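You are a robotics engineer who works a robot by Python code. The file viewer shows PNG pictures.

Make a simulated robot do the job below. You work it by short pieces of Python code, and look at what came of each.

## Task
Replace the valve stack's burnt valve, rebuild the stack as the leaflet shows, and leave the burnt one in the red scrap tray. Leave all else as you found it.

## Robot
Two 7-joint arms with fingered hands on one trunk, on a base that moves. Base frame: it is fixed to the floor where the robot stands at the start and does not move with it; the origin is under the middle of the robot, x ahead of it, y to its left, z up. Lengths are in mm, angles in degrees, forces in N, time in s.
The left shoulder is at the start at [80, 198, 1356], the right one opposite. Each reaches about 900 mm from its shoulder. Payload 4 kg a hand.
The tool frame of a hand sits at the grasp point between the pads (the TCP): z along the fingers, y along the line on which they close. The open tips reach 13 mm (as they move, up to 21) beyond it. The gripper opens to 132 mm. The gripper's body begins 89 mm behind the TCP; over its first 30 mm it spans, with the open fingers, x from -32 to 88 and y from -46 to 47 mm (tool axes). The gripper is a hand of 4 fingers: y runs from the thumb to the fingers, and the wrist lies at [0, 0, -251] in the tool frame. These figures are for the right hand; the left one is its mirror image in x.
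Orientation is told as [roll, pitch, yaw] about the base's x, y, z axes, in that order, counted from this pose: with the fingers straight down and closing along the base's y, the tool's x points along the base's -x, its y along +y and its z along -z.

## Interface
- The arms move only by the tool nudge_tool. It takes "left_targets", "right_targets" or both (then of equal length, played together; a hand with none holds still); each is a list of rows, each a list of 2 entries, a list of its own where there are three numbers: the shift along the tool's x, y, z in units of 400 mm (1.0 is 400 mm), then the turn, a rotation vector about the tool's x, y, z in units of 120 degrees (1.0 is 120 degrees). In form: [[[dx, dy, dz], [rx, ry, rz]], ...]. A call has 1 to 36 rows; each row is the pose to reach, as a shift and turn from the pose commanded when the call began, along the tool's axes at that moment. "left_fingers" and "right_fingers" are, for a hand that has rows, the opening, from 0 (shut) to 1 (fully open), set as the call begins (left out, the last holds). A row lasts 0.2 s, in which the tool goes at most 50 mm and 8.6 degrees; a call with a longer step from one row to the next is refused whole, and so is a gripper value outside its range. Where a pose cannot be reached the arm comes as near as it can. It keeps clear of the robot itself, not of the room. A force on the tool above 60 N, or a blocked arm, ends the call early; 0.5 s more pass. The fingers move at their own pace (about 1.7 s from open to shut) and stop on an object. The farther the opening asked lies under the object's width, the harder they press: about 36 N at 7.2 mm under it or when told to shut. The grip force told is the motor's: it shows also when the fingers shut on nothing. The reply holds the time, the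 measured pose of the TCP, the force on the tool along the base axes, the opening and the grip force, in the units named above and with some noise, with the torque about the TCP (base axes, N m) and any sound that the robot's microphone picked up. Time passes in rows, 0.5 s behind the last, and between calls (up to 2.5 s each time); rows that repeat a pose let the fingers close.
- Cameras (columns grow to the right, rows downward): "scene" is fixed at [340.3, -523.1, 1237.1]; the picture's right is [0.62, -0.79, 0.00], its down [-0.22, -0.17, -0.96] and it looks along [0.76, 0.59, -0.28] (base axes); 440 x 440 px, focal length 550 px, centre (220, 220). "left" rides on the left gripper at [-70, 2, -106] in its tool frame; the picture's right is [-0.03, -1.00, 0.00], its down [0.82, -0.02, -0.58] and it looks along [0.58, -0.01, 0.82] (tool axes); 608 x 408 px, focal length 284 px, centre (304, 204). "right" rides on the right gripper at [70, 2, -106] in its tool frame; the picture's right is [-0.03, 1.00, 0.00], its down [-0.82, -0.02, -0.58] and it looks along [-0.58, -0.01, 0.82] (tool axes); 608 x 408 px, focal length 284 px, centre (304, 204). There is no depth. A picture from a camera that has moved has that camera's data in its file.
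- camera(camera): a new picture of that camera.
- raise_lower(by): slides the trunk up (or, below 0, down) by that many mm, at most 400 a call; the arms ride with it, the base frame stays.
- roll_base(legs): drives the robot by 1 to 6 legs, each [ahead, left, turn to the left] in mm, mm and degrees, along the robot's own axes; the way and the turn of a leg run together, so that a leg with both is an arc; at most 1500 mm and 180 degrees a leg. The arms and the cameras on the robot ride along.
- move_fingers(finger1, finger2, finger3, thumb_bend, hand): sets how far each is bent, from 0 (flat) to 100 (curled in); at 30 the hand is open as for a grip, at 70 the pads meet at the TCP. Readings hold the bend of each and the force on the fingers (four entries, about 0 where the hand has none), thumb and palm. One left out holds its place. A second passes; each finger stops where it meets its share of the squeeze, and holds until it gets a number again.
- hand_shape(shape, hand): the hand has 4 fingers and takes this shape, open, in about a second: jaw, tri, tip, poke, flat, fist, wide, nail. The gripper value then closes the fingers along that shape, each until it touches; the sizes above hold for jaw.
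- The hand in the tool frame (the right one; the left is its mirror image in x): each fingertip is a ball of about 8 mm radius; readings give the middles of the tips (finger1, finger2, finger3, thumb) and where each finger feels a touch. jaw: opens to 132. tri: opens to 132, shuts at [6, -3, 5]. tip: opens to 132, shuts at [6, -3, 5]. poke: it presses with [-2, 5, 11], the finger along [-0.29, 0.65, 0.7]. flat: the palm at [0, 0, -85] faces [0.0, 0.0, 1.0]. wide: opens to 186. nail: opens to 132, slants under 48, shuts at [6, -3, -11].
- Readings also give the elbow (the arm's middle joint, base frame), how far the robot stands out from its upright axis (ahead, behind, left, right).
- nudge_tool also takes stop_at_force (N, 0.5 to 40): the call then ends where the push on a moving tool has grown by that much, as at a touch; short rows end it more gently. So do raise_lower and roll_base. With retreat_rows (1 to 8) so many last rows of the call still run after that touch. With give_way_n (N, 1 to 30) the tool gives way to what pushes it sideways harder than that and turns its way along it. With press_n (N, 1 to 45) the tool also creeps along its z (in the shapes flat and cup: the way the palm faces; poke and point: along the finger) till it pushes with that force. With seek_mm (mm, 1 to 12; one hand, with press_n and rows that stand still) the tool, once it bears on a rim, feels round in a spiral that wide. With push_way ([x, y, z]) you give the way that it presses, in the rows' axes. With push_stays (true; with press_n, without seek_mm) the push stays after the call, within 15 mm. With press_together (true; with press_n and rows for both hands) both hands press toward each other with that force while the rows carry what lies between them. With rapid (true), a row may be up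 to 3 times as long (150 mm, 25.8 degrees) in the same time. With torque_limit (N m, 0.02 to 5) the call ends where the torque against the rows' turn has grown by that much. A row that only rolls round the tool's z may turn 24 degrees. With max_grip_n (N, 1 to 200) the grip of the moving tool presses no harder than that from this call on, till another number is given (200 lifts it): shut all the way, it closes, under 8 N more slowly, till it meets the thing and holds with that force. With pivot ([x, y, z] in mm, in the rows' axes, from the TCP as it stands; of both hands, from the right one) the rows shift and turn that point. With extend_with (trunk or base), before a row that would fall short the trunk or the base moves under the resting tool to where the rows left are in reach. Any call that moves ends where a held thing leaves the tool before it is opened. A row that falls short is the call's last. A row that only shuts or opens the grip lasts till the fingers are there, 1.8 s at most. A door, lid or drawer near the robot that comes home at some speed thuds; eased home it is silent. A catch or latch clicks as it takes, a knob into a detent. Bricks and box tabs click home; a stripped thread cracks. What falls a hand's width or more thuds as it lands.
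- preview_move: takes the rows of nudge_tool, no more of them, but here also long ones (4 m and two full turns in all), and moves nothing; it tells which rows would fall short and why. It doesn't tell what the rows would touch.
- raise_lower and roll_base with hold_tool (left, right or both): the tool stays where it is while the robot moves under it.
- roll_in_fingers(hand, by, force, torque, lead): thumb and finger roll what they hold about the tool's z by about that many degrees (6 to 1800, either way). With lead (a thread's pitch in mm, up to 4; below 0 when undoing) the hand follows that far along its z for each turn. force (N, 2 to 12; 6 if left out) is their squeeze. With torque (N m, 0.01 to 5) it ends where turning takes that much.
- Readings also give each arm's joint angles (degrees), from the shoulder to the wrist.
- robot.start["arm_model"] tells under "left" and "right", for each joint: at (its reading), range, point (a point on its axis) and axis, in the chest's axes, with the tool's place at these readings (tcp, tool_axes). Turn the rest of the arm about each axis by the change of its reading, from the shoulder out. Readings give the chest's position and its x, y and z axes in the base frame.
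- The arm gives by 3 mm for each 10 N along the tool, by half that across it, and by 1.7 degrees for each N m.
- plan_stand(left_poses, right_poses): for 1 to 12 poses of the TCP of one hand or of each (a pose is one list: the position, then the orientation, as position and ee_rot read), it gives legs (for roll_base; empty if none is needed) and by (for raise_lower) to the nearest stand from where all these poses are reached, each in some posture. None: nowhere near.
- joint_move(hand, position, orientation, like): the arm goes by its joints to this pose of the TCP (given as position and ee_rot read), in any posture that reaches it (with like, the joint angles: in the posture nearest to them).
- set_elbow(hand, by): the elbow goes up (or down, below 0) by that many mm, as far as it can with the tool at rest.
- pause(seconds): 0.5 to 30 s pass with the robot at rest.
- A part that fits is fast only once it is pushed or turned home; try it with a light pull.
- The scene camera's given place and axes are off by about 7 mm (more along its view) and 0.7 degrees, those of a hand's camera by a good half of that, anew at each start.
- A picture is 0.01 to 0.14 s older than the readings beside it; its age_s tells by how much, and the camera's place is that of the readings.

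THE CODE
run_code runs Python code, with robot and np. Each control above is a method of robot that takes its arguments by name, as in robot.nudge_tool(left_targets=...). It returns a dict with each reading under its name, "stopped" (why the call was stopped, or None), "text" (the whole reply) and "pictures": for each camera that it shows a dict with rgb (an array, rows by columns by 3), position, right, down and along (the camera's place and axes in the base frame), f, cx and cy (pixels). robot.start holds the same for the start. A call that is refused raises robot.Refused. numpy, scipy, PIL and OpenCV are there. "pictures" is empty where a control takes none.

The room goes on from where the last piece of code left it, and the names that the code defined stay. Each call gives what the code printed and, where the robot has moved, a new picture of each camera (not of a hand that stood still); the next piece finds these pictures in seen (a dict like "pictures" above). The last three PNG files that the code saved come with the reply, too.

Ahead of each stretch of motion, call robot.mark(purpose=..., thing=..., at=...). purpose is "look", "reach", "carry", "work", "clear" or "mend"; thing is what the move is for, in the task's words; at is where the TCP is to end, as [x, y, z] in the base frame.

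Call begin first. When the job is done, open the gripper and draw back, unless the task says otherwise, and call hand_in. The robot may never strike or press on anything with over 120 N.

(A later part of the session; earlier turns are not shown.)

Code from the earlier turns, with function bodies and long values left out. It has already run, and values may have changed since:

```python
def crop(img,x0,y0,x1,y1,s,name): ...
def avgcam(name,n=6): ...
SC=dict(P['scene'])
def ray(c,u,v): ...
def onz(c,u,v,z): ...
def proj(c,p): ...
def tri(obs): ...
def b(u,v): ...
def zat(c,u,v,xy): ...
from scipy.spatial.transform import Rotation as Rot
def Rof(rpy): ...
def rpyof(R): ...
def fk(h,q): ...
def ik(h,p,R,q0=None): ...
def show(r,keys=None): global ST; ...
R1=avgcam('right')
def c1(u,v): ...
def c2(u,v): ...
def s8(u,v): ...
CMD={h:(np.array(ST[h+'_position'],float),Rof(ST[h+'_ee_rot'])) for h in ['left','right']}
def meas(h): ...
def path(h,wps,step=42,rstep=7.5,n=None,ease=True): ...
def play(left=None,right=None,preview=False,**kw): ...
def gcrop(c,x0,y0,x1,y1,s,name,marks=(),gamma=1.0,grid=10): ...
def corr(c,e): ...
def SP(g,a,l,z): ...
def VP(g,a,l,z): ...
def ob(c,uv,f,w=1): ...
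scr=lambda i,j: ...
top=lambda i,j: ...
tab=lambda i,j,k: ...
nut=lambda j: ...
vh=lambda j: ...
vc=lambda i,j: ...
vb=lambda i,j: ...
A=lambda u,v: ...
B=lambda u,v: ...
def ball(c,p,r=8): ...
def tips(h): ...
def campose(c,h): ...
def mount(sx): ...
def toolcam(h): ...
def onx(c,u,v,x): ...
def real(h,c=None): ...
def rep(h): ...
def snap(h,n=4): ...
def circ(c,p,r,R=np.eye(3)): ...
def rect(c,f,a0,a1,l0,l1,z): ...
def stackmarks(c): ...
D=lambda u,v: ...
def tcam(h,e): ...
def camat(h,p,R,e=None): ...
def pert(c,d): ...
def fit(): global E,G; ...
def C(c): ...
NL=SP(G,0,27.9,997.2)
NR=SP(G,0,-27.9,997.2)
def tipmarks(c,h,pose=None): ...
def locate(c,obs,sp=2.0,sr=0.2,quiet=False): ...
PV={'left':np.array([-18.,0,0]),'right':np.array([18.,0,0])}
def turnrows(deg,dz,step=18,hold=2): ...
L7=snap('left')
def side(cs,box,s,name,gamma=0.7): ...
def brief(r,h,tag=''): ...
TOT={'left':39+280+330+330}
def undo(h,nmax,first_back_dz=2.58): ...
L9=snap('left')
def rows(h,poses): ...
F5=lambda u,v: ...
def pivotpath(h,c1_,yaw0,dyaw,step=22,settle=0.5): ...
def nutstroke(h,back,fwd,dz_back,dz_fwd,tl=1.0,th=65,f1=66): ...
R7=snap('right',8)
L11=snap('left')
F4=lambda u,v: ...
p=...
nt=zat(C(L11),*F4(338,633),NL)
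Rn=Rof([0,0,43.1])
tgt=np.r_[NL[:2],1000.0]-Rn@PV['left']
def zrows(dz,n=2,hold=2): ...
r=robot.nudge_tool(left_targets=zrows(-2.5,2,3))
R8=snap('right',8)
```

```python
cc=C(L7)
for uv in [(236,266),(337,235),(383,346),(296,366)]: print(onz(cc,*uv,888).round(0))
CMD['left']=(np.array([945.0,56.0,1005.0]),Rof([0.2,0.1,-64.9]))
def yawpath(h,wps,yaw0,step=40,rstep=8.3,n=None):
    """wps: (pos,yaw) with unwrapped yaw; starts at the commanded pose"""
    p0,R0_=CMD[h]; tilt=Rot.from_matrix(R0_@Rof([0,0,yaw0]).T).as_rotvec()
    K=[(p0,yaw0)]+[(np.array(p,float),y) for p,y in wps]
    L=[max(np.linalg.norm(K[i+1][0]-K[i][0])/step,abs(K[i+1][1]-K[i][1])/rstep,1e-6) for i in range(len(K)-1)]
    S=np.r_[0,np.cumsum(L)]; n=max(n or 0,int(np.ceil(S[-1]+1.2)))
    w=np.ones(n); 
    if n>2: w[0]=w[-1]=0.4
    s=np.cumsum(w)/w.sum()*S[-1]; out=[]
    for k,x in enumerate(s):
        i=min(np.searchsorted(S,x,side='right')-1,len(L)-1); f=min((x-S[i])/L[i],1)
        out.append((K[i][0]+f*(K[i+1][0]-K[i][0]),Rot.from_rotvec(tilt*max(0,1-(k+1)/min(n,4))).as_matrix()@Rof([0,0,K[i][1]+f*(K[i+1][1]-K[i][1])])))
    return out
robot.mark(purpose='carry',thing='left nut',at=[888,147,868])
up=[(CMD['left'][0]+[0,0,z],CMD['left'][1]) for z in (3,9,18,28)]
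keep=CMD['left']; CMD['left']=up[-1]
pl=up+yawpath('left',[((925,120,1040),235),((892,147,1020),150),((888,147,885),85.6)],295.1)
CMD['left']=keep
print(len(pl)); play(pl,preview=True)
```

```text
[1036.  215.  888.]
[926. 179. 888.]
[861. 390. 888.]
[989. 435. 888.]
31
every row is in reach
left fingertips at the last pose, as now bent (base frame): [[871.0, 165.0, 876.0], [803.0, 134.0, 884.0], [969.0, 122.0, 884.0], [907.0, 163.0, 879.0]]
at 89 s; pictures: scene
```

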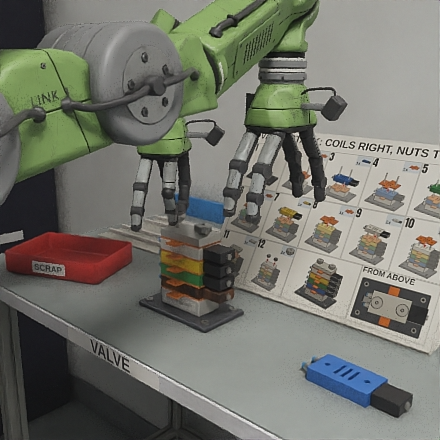

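```python
cs=C(SC)
L7['d']=np.array([-2.3,-1,-1,0,0,0.]); cc=C(L7)
TR=[]
for us,uv in [((329,603),(234,266)),((240,668),(337,234)),((14,628),(384,346)),((122,580),(296,367))]:
    q,res=tri([(cs,us[0]/2.5,us[1]/2.5),(cc,*uv)]); TR.append(q); print(q.round(0),res)
for uv in [(0,712/2.5),(700/2.5,1092/2.5),(398/2.5,932/2.5)]: print('edge',onz(cs,*uv,851).round(0))
for uv in [(100,20),(500,9)]: print('edge R1',onz(C(R1),*uv,851).round(0))
for uv in [(1078/2.5,888/2.5),(600/2.5,722/2.5)]: print('leaflet',onz(cs,*uv,851).round(0))
for uv in [(189,253),(420,249)]: print('leaflet',onz(C(R1),*uv,851).round(0))
for uv in [(250,227),(155,272),(348,348),(235,388)]: print('mat',onz(C(L9),*uv,853).round(0))
```

```text
[1028.  214.  898.] [array([4.7, 2.7]), array([5.3, 8.2])]
[919. 190. 883.] [array([4.4, 3.2]), array([4.6, 7.8])]
[859. 383. 892.] [array([0.3, 0.6]), array([0.3, 1. ])]
[986. 429. 891.] [array([-0., -0.]), array([-0. , -0.1])]
edge [817. 341. 851.]
edge [ 769. -266.  851.]
edge [781. -79. 851.]
edge R1 [ 764. -326.  851.]
edge R1 [790.   9. 851.]
leaflet [1041. -339.  851.]
leaflet [1066.   -2.  851.]
leaflet [1039. -343.  851.]
leaflet [1063.  -21.  851.]
mat [1095.  137.  853.]
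mat [1252.  129.  853.]
mat [1120.  436.  853.]
mat [1381.  445.  853.]
at 89 s; pictures: none, as the robot has not moved
```

```python
for uv in [(236,266),(337,234)]: print(onz(cc,*uv,851).round(0))
for uv in [(240/2.5,712/2.5),(331/2.5,652/2.5),(17/2.5,678/2.5)]: print(onz(cs,*uv,851).round(0))
keep=CMD['left']; CMD['left']=up[-1]
pl=up+yawpath('left',[((925,120,1040),235),((888,142,1020),150),((884,140,884),85.6)],295.1)
CMD['left']=keep
r=play(pl)
if not r['stopped']:
    r=play(path('left',[((884,140,860),None)],step=4,ease=False),stop_at_force=2.5)
    print(r['left_fingertips'],r.get('left_touch'))
```

```text
[1048.  251.  851.]
[920. 207. 851.]
[922. 208. 851.]
[1048.  248.  851.]
[861. 391. 851.]
stopped: None
left [883.4, 139.4, 882.6] [-0.2, 0.3, 85.8] F [0.8, 0.9, -0.1] T [-0.03, 0.01, -0.01] w 21.0 grip 10.3 [9.5, 0.1, 0.1, 0.0, 9.5, 0.0]
t: 95.9 | left joints allow a turn about the tool's z of: [140.0, -230.0]
left err [-0.6 -0.6 -1.4]
stopped: stopped in row 6 (left hand): the force on the tool changed by as much as was asked; the commanded pose now lies on the row's line, as far along as the tool got
left [883.3, 140.8, 868.2] [-0.1, 0.3, 85.8] F [-0.2, 0.0, 0.2] T [0.02, 0.03, -0.02] w 22.0 grip 5.1 [4.9, 0.1, 0.0, 0.0, 5.0, 0.0]
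t: 97.5 | left joints allow a turn about the tool's z of: [140.0, -220.0] | stopped in row 6 (left hand): the force on the tool changed by as much as was asked; the commanded pose now lies on the row's line, as far along as the tool got
[[-18.4, 14.2, 7.8], [17.8, 83.4, 0.9], [18.2, -83.5, 0.9], [-16.5, -23.6, 6.6]] [[-18.1, 8.3, 7.5], None, None, [-17.0, -17.3, 7.2]]
at 98 s; pictures: scene, left
```

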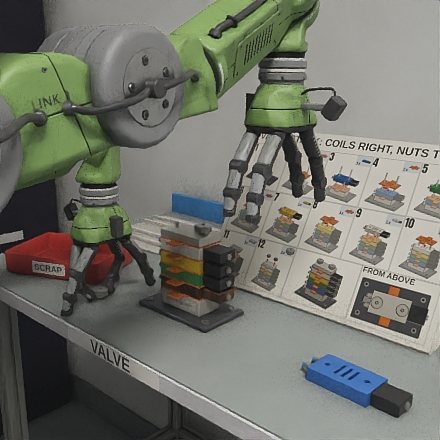

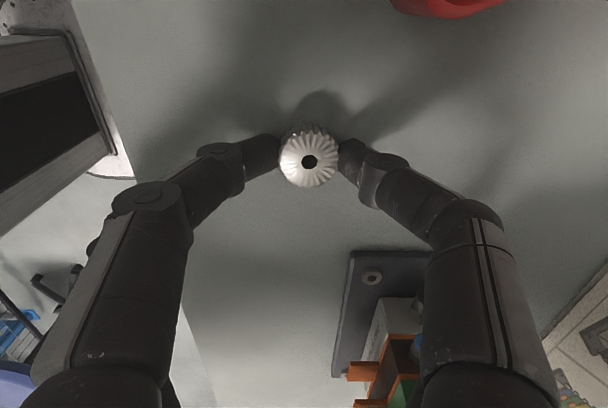

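```python
Lnut=snap('left'); 
robot.mark(purpose='clear',thing='left nut',at=[945,150,1040])
h0=CMD['left']
r=play([h0]*3+path('left',[((884,140,905),None)],step=20),left_fingers=50/132)
Lnut2=snap('left')
robot.mark(purpose='reach',thing='right nut',at=[952,1,1015])
CMD['right']=(np.array([938.8,-148.6,1058.2]),Rof([-0.1,-0.1,85.5]))
Rn=Rof([0,0,-105]); tgt=np.r_[NR[:2],1016]-Rn@PV['right']; print(tgt)
pr=yawpath('right',[((942,-70,1052),-10),(tgt+[0,-4,14],-85),(tgt,-105)],85.5)
pl=yawpath('left',[((890,160,985),85.6),((945,170,1030),85.6)],85.8,step=25)
r=play(pl,pr,right_fingers=42/132)
print(r['right_fingertips'],r['right_joint angles'])
R9=snap('right'); R9['d']=np.zeros(6)
gcrop(R9,180,0,440,260,4,'a.png',marks=stackmarks(R9),gamma=0.7); rep('right')
```

```text
stopped: None
left [882.6, 139.0, 905.2] [-0.2, 0.3, 85.8] F [-0.1, -0.3, -0.5] T [-0.03, 0.01, 0.0] w 28.5 grip 2.4 [8.2, 0.0, 0.1, 0.0, 8.2, 0.0]
t: 99.2 | left joints allow a turn about the tool's z of: [140.0, -230.0]
left err [-1.4 -1.   0.2]
[ 943.03673367  -33.09091347 1016.        ]
stopped: None
left [945.1, 167.2, 1031.7] [0.2, -0.2, 85.3] F [0.1, -0.1, 0.0] T [0.0, 0.02, -0.01] w 33.3 grip 1.0 [4.1, 0.1, 0.0, 0.0, 4.1, 0.0]
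right [945.3, -32.2, 1016.8] [0.1, 0.0, -105.1] F [-0.1, 0.4, 1.3] T [-0.02, 0.01, -0.02] w 42.0 grip 0.0 [0.0, 0.0, 0.0, 0.1, 0.0, 0.0]
t: 105.5 | left joints allow a turn about the tool's z of: [110.0, -240.0] | right joints allow a turn about the tool's z of: [30.0, -330.0]
left err [ 0.1 -2.8  1.7]
right err [2.3 0.9 0.8]
[[17.9, 28.6, 4.6], [-18.3, 29.7, 4.7], [-18.4, -28.8, 5.7], [18.6, -28.3, 5.1]] [-20.9, 4.3, 68.1, 46.1, 104.5, 165.1, 136.5]
right real [ 943.5  -32.2 1017. ] [ 3.0000e-02  3.0000e-02 -1.0513e+02] cmd [ 943.   -33.1 1016. ] [   0.    0. -105.] d [0.4 0.9 1. ]
at 105 s; pictures: scene, right, left, a.png
```

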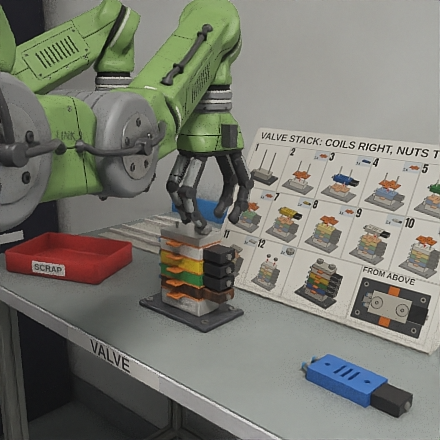

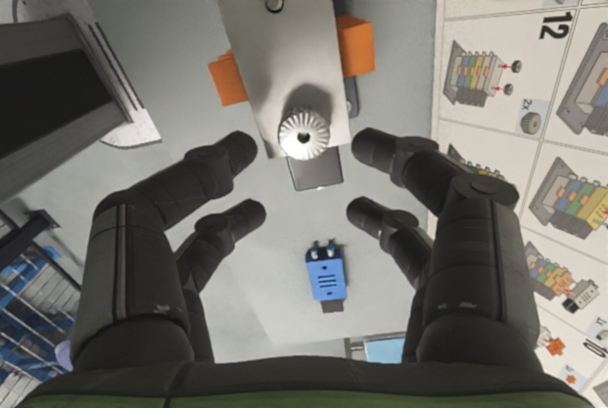

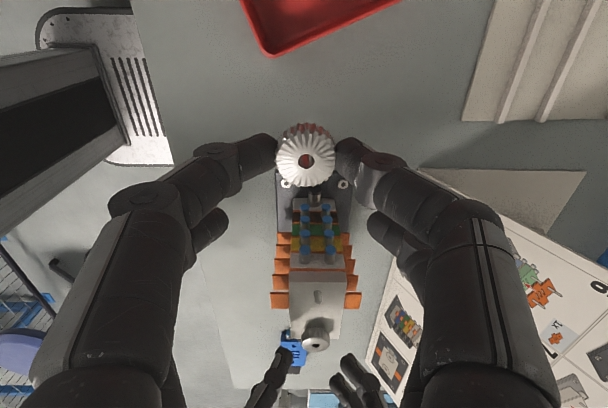

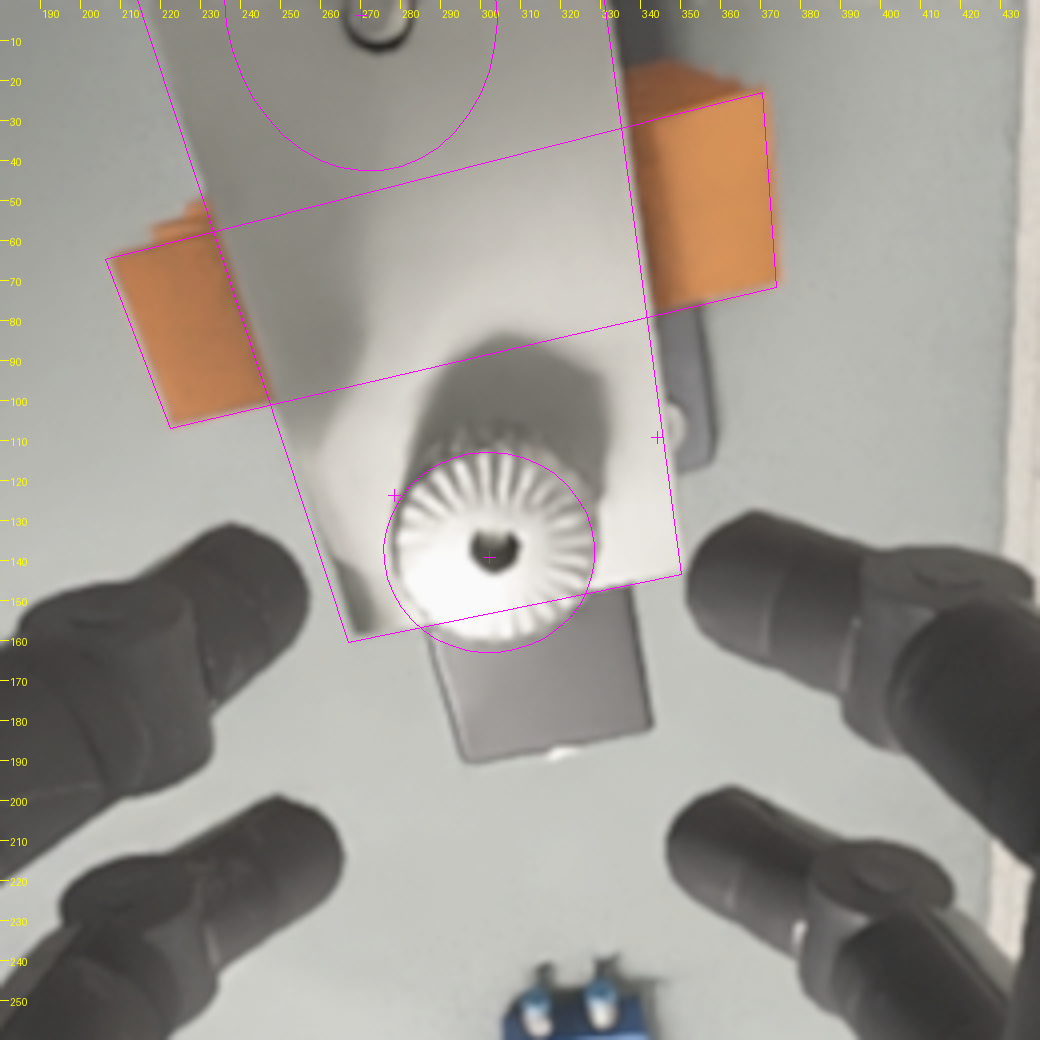

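```python
robot.mark(purpose='mend',thing='left nut',at=[884,140,868])
pl=[CMD['left']]*2+yawpath('left',[((892,150,960),85.6),((884,140,884),85.6)],85.6,step=35)
r=play(pl,left_fingers=0.05,max_grip_n=20)
print(r['left_fingertips'],r.get('left_touch'))
```

```text
stopped: None
left [881.9, 137.8, 885.6] [0.2, -0.3, 85.3] F [0.4, -1.0, -0.4] T [0.0, -0.01, 0.0] w 20.1 grip 19.7 [21.0, 0.1, 0.1, 0.1, 21.0, 0.1]
t: 107.8 | left joints allow a turn about the tool's z of: [140.0, -230.0]
left err [-2.1 -2.2  1.6]
[[-18.0, 14.7, 7.2], [17.9, 11.9, 0.0], [17.8, -12.8, 0.2], [-17.2, -19.8, 5.6]] [[-17.3, 9.4, 7.4], None, None, [-18.1, -15.3, 6.3]]
at 108 s; pictures: scene, left
```

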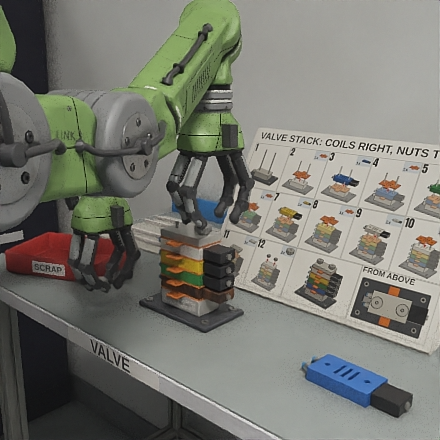

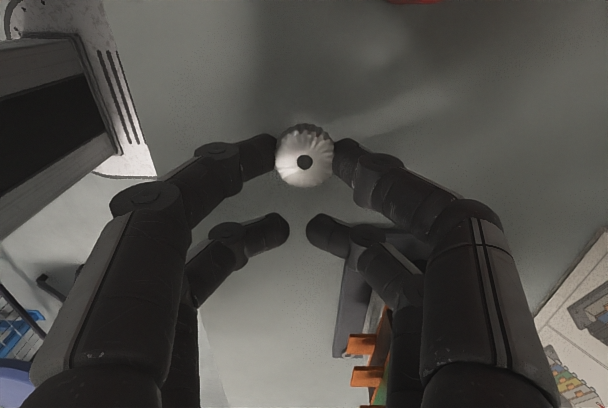

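```python
r=play(path('left',[((884,140,860),None)],step=4,ease=False),stop_at_force=3.0)
print(r['left_fingertips'],r.get('left_touch'))
Lnut=snap('left')
robot.mark(purpose='clear',thing='left nut',at=[945,170,1030])
r=play([CMD['left']]*2,left_fingers=66/132,max_grip_n=200)
print(r['left_fingertips'],r.get('left_touch'))
```

```text
stopped: stopped in row 6 (left hand): the force on the tool changed by as much as was asked; the commanded pose now lies on the row's line, as far along as the tool got
left [884.2, 137.8, 866.1] [0.2, -0.3, 85.3] F [-0.3, -1.2, -0.2] T [0.0, -0.01, -0.01] w 19.8 grip 20.1 [22.2, 0.0, 0.0, 0.0, 21.9, 0.0]
t: 109.6 | left joints allow a turn about the tool's z of: [140.0, -230.0] | stopped in row 6 (left hand): the force on the tool changed by as much as was asked; the commanded pose now lies on the row's line, as far along as the tool got
[[-18.0, 14.7, 7.2], [17.5, 10.7, -0.1], [18.1, -11.2, -0.2], [-19.3, -20.5, 5.9]] [[-18.1, 9.1, 6.4], None, None, [-18.7, -15.1, 5.8]]
stopped: None
left [882.4, 138.5, 867.1] [0.2, -0.3, 85.3] F [0.0, 0.1, 0.4] T [-0.01, 0.01, 0.02] w 65.9 grip 0.0 [0.1, 0.0, 0.1, 0.1, 0.0, 0.0]
t: 111.1 | left joints allow a turn about the tool's z of: [140.0, -230.0]
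left err [-1.8  0.7  1. ]
[[-18.1, 41.7, 5.1], [18.5, 41.3, 4.4], [17.9, -41.1, 5.1], [-19.0, -41.2, 5.1]] None
at 111 s; pictures: scene, left
```

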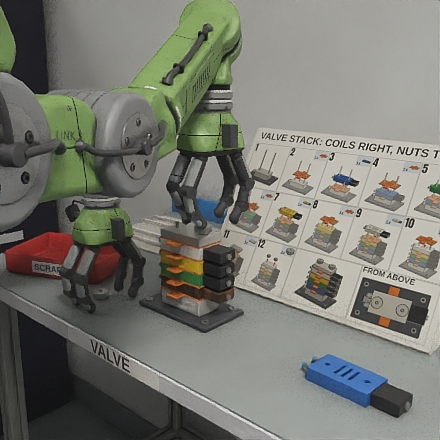

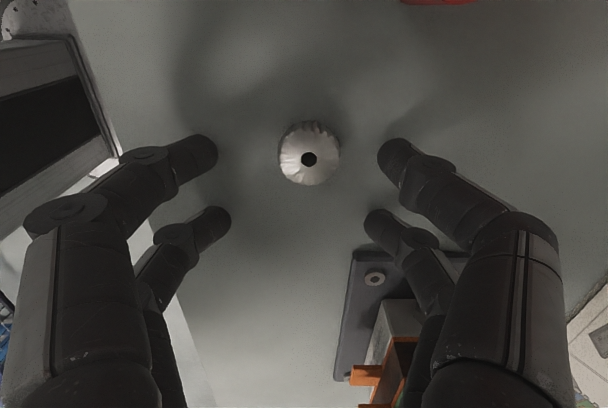

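```python
Lnut=snap('left'); Lnut['d']=np.zeros(6); NUTL=onz(C(Lnut),309,159,865.7); print('nut on bench',NUTL, real('left')[0])
F4=lambda u,v:(180+u/4,v/4)
p,R=locate(R9,[(F4(*uv),f(G)) for uv,f in [((495,550),nut(-1)),((351,634),top(-1,-1)),((686,570),top(1,-1)),((110,254),tab(-1,1,4)),((171,425),tab(-1,-1,4)),((781,284),tab(1,-1,4)),((770,89),tab(1,1,4))]])
print('nut in tool',R.T@(np.r_[NR[:2],996.9]-p))
CMD['right']=(p,Rof([0,0,-105]))
Rn=Rof([0,0,-105]); tgt=np.r_[NR[:2],998.8]-Rn@PV['right']
robot.mark(purpose='reach',thing='right nut',at=tgt.round(0).tolist())
pl=yawpath('left',[((884,142,905),85.6),((895,160,985),85.6),((945,170,1030),85.6)],85.3,step=32)
pr=path('right',[(tgt,Rn)],step=4)
r=play(pl,pr)
r=play(right=[CMD['right']]*3,right_fingers=0.05,max_grip_n=16)
print(r['right_fingertips'],r.get('right_touch'),r.get('right_mean force'))
```

```text
nut on bench [889.26126173 156.74838941 865.7       ] [883.84755873 138.61202733 866.88812323]
locate right [ 942.7  -32.7 1016.5] [ 9.0000e-02  7.0000e-02 -1.0502e+02] d [-0.79 -0.53 -0.43  0.02 -0.07  0.11] res [-0.2  0.7  0.5  0.8 -0.3  0.1  0.1 -0.6  1.  -0.3 -0.   0.1 -0.7 -0.7]
nut in tool [17.68612388  0.41134296 19.65378654]
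stopped: None
left [944.7, 171.5, 1030.3] [-0.3, 0.2, 85.9] F [-1.1, 1.2, -0.8] T [-0.02, -0.04, -0.01] w 65.9 grip 0.1 [0.0, 0.0, 0.0, 0.0, 0.0, 0.1]
right [943.5, -34.7, 999.5] [0.1, 0.0, -105.1] F [-0.6, 0.1, -0.7] T [-0.02, 0.03, 0.02] w 42.0 grip 0.0 [0.0, 0.1, 0.1, 0.1, 0.0, 0.0]
t: 113.2 | left joints allow a turn about the tool's z of: [110.0, -240.0] | right joints allow a turn about the tool's z of: [30.0, -330.0]
left err [-0.3  1.5  0.3]
right err [ 0.5 -1.6  0.7]
stopped: None
right [943.7, -34.8, 999.0] [0.0, -0.1, -105.1] F [-2.3, 1.2, 0.0] T [-0.01, 0.01, 0.0] w 17.5 grip 16.0 [13.9, 0.1, 0.1, 0.0, 15.7, 0.1]
t: 114.7 | right joints allow a turn about the tool's z of: [30.0, -330.0]
right err [ 0.7 -1.7  0.2]
[[18.0, 18.3, 5.5], [-18.6, 6.6, 0.8], [-17.7, -6.1, 0.7], [18.0, -18.0, 5.1]] [[19.4, 13.9, 5.2], None, None, [18.1, -12.6, 5.5]] [-0.72, 0.54, -0.05]
at 115 s; pictures: scene, right, left
```

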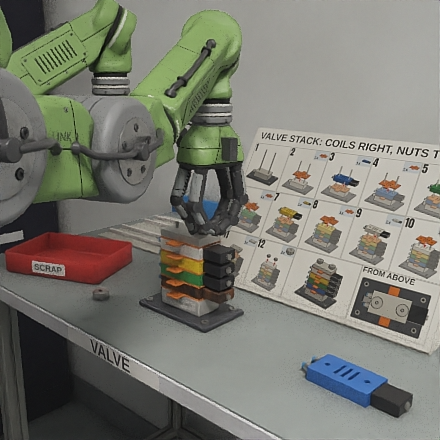

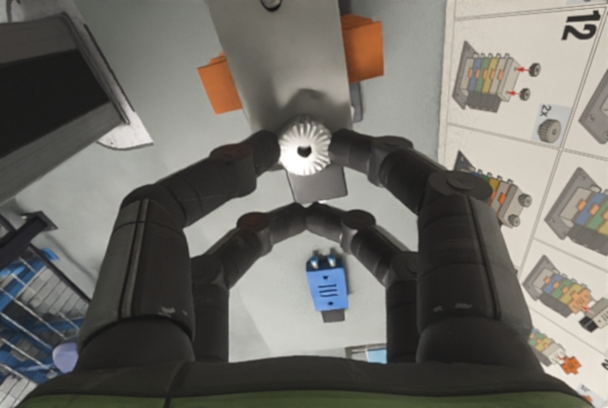

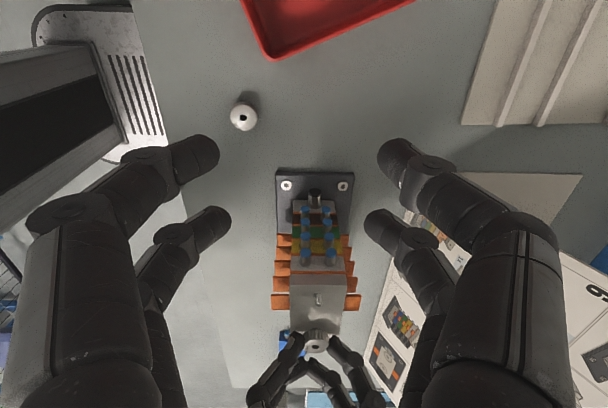

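```python
def ptorque(r,h):
    R=Rof(r[h+'_ee_rot']); F=np.array(r.get(h+'_mean force',r[h+'_contact_force'])); d=-(R@PV[h])/1000
    return r[h+'_ft_torque'][2]+np.cross(d,F)[2]
robot.mark(purpose='work',thing='right nut',at=[965,-16,1000])
r=robot.nudge_tool(right_targets=[[[0,0,0],[0,0,-a/120]] for a in (3,8,8)],pivot=[18,0,0],torque_limit=1.0); brief(r,'right','crack'); print(ptorque(r,'right'))
if not r['stopped']:
    r=robot.nudge_tool(right_targets=turnrows(-282,-1.0,step=8.5,hold=1),pivot=[18,0,0],torque_limit=1.0); brief(r,'right','turn'); print(ptorque(r,'right'),r['right_fingertips'],r['right_touch'],r['right_joint angles'])
TOT['right']=290
```

```text
crack t 115.5 None [947.6, -33.6, 999.5] [-0.1, -0.1, -97.0] F [-2.5, 0.1, 0.3] Tz -0.04 ff 14.2 16.1 tips [18.0, 18.3, 5.5] [18.0, -18.0, 5.1] j7 138.2
-0.08488387327985365
turn t 123.2 None [930.8, -17.6, 1000.7] [0.2, -0.2, -174.8] F [-3.0, 1.7, 0.1] Tz 0.0 ff 14.8 16.6 tips [18.0, 18.3, 5.5] [17.8, -17.0, 5.3] j7 -123.5
-0.03536800645301748 [[18.0, 18.3, 5.5], [-18.6, 6.6, 0.8], [-17.7, -6.1, 0.7], [17.8, -17.0, 5.3]] [[18.5, 12.9, 5.1], None, None, [18.4, -12.1, 4.8]] [-23.2, -2.7, 96.5, 9.7, 132.6, 130.4, -123.5]
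at 123 s; pictures: scene, right
```

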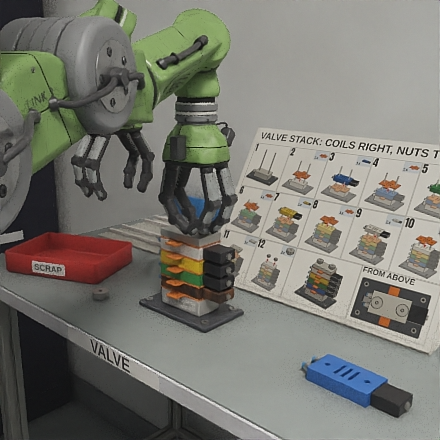

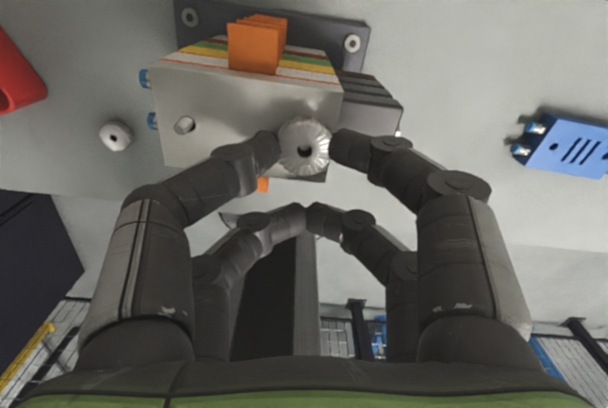

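```python
Z0=[[0,0,0],[0,0,0]]
def stroke(h,back,fwd,dz_back,dz_fwd,tl=0.6,grip=16,hold=1):
    pv=PV[h].tolist()
    if back:
        r=robot.nudge_tool(**{h+'_targets':[Z0]+turnrows(back,dz_back,step=22,hold=1),h+'_fingers':42/132},pivot=pv,rapid=True); brief(r,h,'back')
        if r['stopped']: return r
    r=robot.nudge_tool(**{h+'_targets':[Z0]+turnrows(fwd,dz_fwd,step=8.55,hold=hold),h+'_fingers':0.05},pivot=pv,torque_limit=tl,max_grip_n=grip); brief(r,h,'turn'); print('   torque',round(ptorque(r,h),3),r.get(h+'_touch'))
    return r
for i in range(3):
    r=stroke('right',280,-280,0.2,-0.9); TOT['right']+=280
    if r['stopped'] or r['right_finger forces'][0]<6 or np.linalg.norm(r['right_contact_force'])>10: break
print(TOT)
```

```text
back t 127.7 None [948.1, -34.1, 1001.6] [0.0, 0.1, -95.5] F [0.4, 0.0, 0.4] Tz 0.02 ff 0.1 0.0 tips [18.2, 29.2, 5.1] [17.9, -28.6, 4.9] j7 126.3
turn t 135.8 None [930.6, -17.7, 999.7] [-0.1, -0.1, -175.0] F [-1.4, 2.1, 0.2] Tz -0.02 ff 14.4 16.3 tips [18.7, 17.4, 4.5] [18.0, -17.2, 5.1] j7 -123.6
   torque -0.06 [[17.9, 12.6, 5.1], None, None, [17.8, -13.1, 5.2]]
back t 140.5 None [947.6, -33.9, 1000.2] [0.1, 0.1, -95.3] F [0.3, 0.2, -0.1] Tz -0.01 ff 0.0 0.0 tips [17.4, 28.9, 5.6] [17.9, -29.8, 5.1] j7 126.3
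turn t 148.8 None [930.6, -17.4, 1000.9] [0.1, -0.3, -175.0] F [-2.1, 1.9, -0.4] Tz -0.02 ff 14.0 16.1 tips [18.0, 17.1, 5.0] [17.1, -17.6, 4.1] j7 -123.5
   torque -0.057 [[18.3, 11.9, 5.1], None, None, [18.9, -13.3, 4.7]]
back t 153.2 None [948.1, -34.1, 1001.2] [0.0, 0.0, -95.3] F [-0.3, 0.3, 0.6] Tz 0.01 ff 0.1 0.0 tips [17.9, 29.5, 4.8] [17.7, -29.1, 4.9] j7 126.3
turn t 161.3 None [930.9, -17.1, 1002.2] [0.1, -0.3, -175.2] F [-2.3, 2.1, -0.3] Tz -0.01 ff 13.5 15.1 tips [18.1, 18.4, 4.4] [18.2, -17.9, 6.0] j7 -123.3
   torque -0.051 [[18.2, 12.6, 4.3], None, None, [19.2, -12.6, 5.4]]
{'left': 1579, 'right': 1130}
at 161 s; pictures: scene
```

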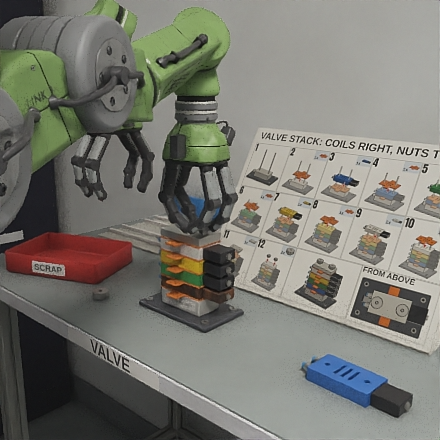

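```python
r=stroke('right',280,-280,0.5,-3.2); TOT['right']+=280
L12=snap('left'); R10=snap('right')
gcrop(L12,270,270,370,400,8,'a.png',gamma=0.7)
gcrop(R10,130,0,420,220,4,'b.png',gamma=0.8)
```

```text
back t 165.8 None [948.1, -33.8, 1004.1] [0.3, 0.1, -95.4] F [0.0, 0.0, -0.1] Tz 0.02 ff 0.0 0.0 tips [18.0, 28.7, 4.9] [18.2, -29.0, 4.5] j7 126.3
turn t 174.0 None [930.0, -16.4, 1003.6] [0.1, -0.2, -175.1] F [-3.0, 1.4, -1.0] Tz -0.02 ff 14.7 16.2 tips [18.0, 18.2, 5.3] [18.1, -18.5, 5.7] j7 -123.6
   torque -0.05 [[17.7, 13.3, 4.6], None, None, [19.2, -13.6, 5.6]]
at 174 s; pictures: scene, right, a.png, b.png
```

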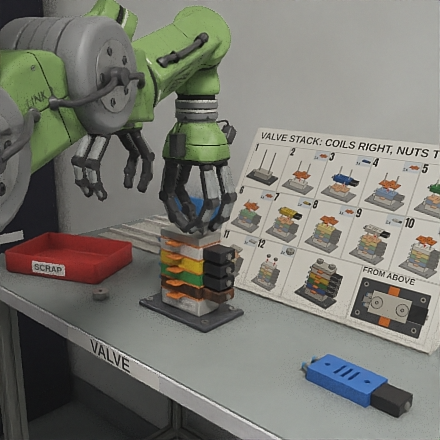

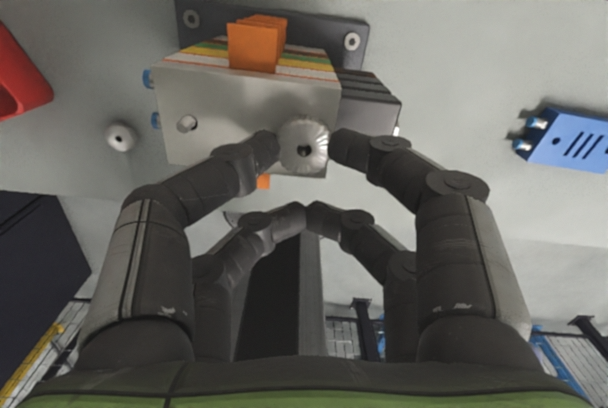

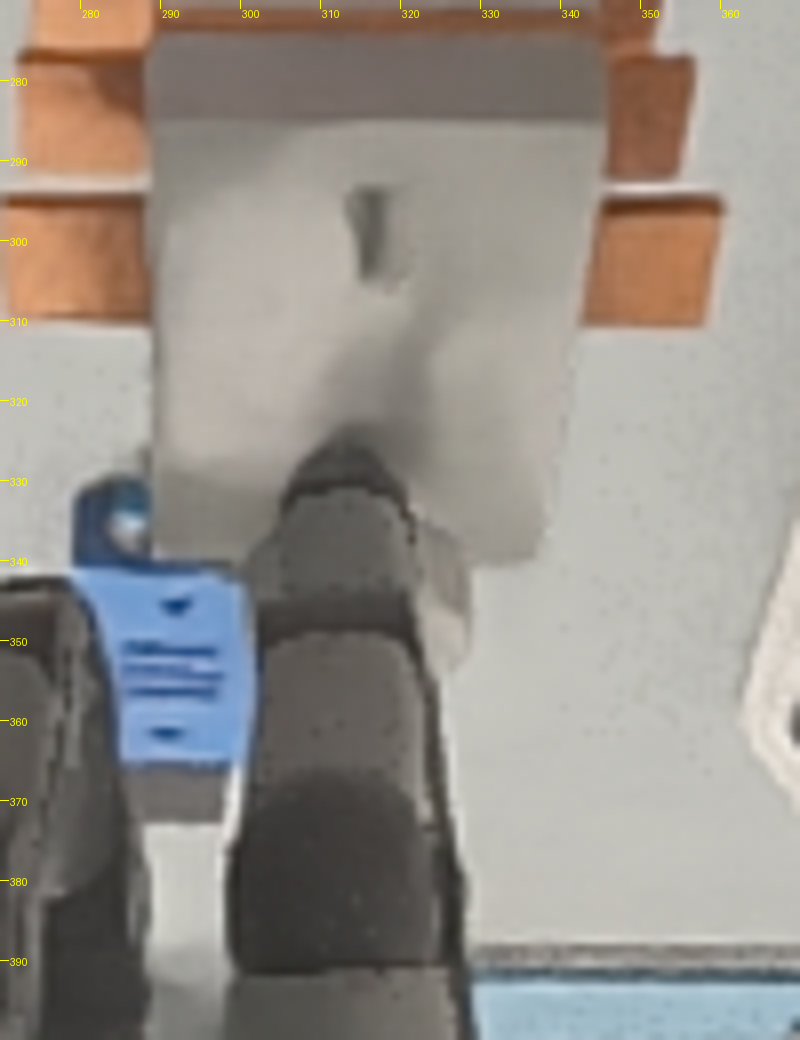

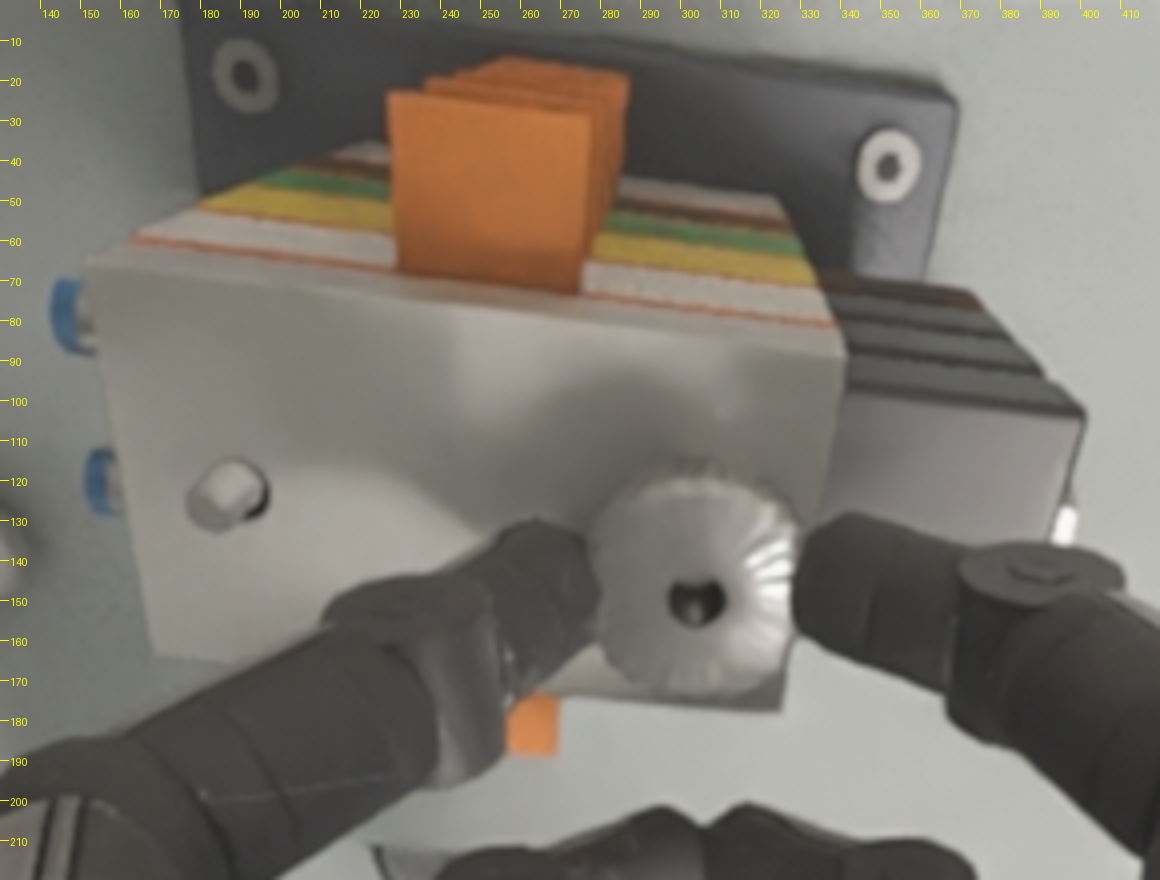

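```python
r=robot.nudge_tool(right_targets=zrows(-2.5,2,3)); brief(r,'right','pull'); print(r.get('right_touch'))
```

```text
pull t 175.5 None [930.9, -17.3, 1004.7] [0.1, -0.2, -175.3] F [-1.84, 1.52, -6.99] Tz 0.04 ff 14.2 16.0 tips [18.0, 18.2, 5.3] [18.1, -18.5, 5.7] j7 -124.7
[[18.2, 13.6, 4.9], None, None, [19.7, -13.8, 6.1]]
at 175 s; pictures: scene
```

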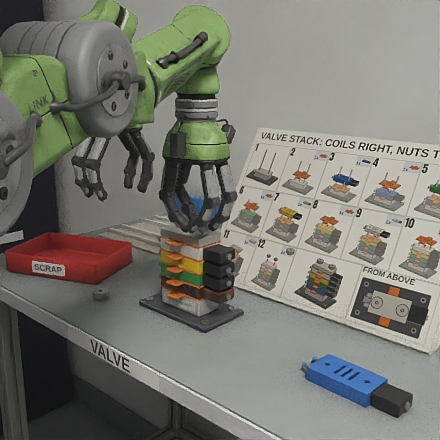

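```python
r=stroke('right',280,-280,5.4,-4.5); TOT['right']+=280
```

```text
back t 180.8 None [946.7, -35.4, 1002.1] [0.1, -0.2, -95.5] F [0.7, -0.1, 0.3] Tz 0.01 ff 0.0 0.0 tips [17.7, 29.4, 5.2] [19.3, -29.8, 5.3] j7 126.4
turn t 189.1 None [931.7, -17.4, 1007.0] [0.1, -0.1, -175.1] F [0.6, 0.0, -0.3] Tz 0.03 ff 7.0 7.0 tips [17.3, 18.1, 4.0] [18.9, -18.7, 5.3] j7 -124.8
   torque 0.031 [[20.8, 12.7, 5.4], None, None, [20.1, -11.8, 6.2]]
at 189 s; pictures: scene, right
```

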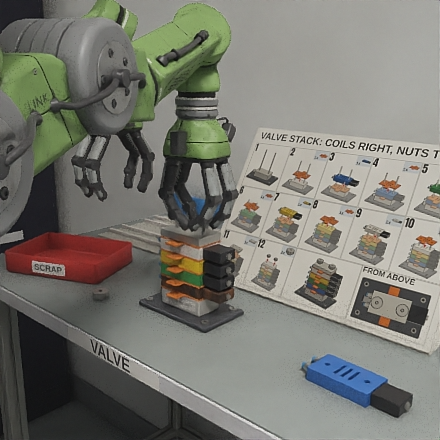

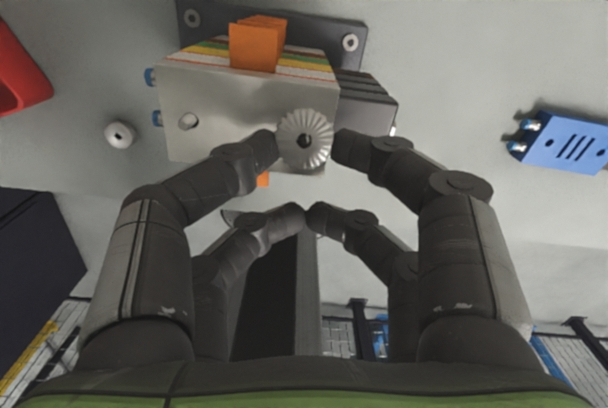

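```python
robot.mark(purpose='carry',thing='right nut',at=[985,-135,867])
CMD['right']=(np.array([931.0,-17.2,1006.5]),Rof([0.1,-0.1,184.9]))
up=[(CMD['right'][0]+[0,0,z],CMD['right'][1]) for z in (3,9,18,27)]
keep=CMD['right']; CMD['right']=up[-1]
pr=up+yawpath('right',[((955,-95,1036),140),((982,-140,1010),100),((985,-138,960),85.6),((985,-136,882),85.6)],184.9,step=32)
CMD['right']=keep
r=play(right=pr); print(r['right_fingertips'],r.get('right_touch'))
if not r['stopped']:
    r=play(right=path('right',[((985,-136,858),None)],step=4,ease=False),stop_at_force=3.0)
    print(r['right_fingertips'],r.get('right_touch'))
```

```text
stopped: None
right [984.5, -136.1, 881.3] [-0.1, 0.0, 85.5] F [0.1, 0.8, -0.6] T [0.05, 0.01, 0.03] w 16.9 grip 7.3 [10.1, 0.0, 0.0, 0.0, 10.0, 0.0]
t: 193.6 | right joints allow a turn about the tool's z of: [220.0, -140.0]
right err [-0.5 -0.1 -0.7]
[[17.3, 18.1, 4.0], [-18.6, 5.4, 0.9], [-17.8, -6.7, 1.5], [18.9, -17.5, 4.7]] [[19.9, 13.1, 4.7], None, None, [19.8, -11.5, 5.4]]
stopped: stopped in row 6 (right hand): the force on the tool changed by as much as was asked; the commanded pose now lies on the row's line, as far along as the tool got
right [985.1, -136.5, 864.1] [-0.2, 0.0, 85.6] F [0.3, -0.7, 0.3] T [-0.04, 0.02, 0.03] w 17.2 grip 11.2 [10.0, 0.1, 0.0, 0.0, 10.0, 0.0]
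t: 195.5 | right joints allow a turn about the tool's z of: [210.0, -140.0] | stopped in row 6 (right hand): the force on the tool changed by as much as was asked; the commanded pose now lies on the row's line, as far along as the tool got
[[18.7, 18.2, 5.0], [-18.6, 5.4, 0.9], [-17.8, -6.7, 1.5], [19.1, -15.7, 5.5]] [[20.1, 13.1, 4.9], None, None, [19.7, -11.4, 5.0]]
at 195 s; pictures: scene, right
```

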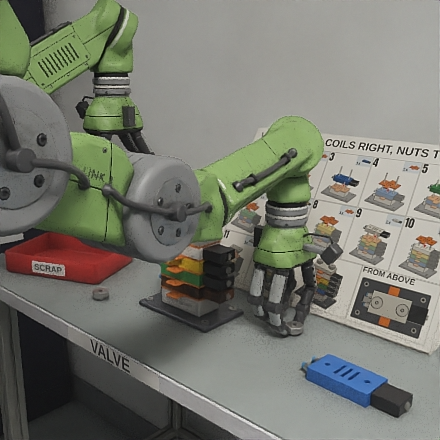

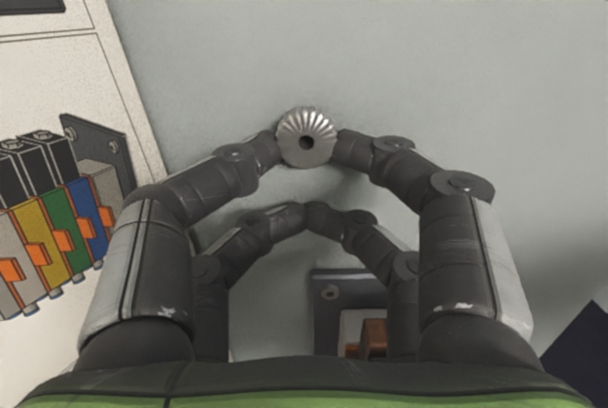

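```python
robot.mark(purpose='clear',thing='right nut',at=[985,-136,900])
r=play(right=[CMD['right']],right_fingers=74/132,max_grip_n=200)
print(r['right_fingertips'],r.get('right_touch'))
Rnut=snap('right'); Rnut['d']=np.zeros(6)
if r.get('right_touch') is None or all(t is None for t in r['right_touch']):
    robot.mark(purpose='reach',thing='green valve with the parts on it',at=SP(G,0,-41.5,921).round(0).tolist())
    pr=yawpath('right',[((982,-136,905),85.6),((958,-125,975),85.6)],85.6,step=32)
    r=play(right=pr)
    R11=snap('right'); R11['d']=np.zeros(6)
    gcrop(R11,230,90,400,370,4.5,'a.png',marks=stackmarks(R11),gamma=0.7)
    gcrop(Rnut,230,90,400,220,5,'b.png')
```

```text
stopped: None
right [984.9, -136.6, 864.0] [-0.2, 0.0, 85.6] F [-0.4, -0.2, 0.5] T [-0.01, -0.01, -0.01] w 73.1 grip 0.0 [0.1, 0.1, 0.0, 0.0, 0.1, 0.0]
t: 197.0 | right joints allow a turn about the tool's z of: [210.0, -140.0]
right err [-0.2 -0.1 -0.1]
[[17.0, 44.8, 4.6], [-18.1, 43.6, 4.7], [-17.9, -43.3, 4.6], [18.3, -45.9, 5.0]] None
stopped: None
right [958.1, -127.9, 975.5] [0.0, -0.1, 85.5] F [0.4, -0.4, -0.3] T [0.0, 0.01, -0.02] w 73.3 grip 0.1 [0.0, 0.1, 0.0, 0.0, 0.0, 0.0]
t: 198.4 | right joints allow a turn about the tool's z of: [230.0, -130.0]
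right err [ 0.1 -2.9  0.5]
at 198 s; pictures: scene, right, a.png, b.png
```

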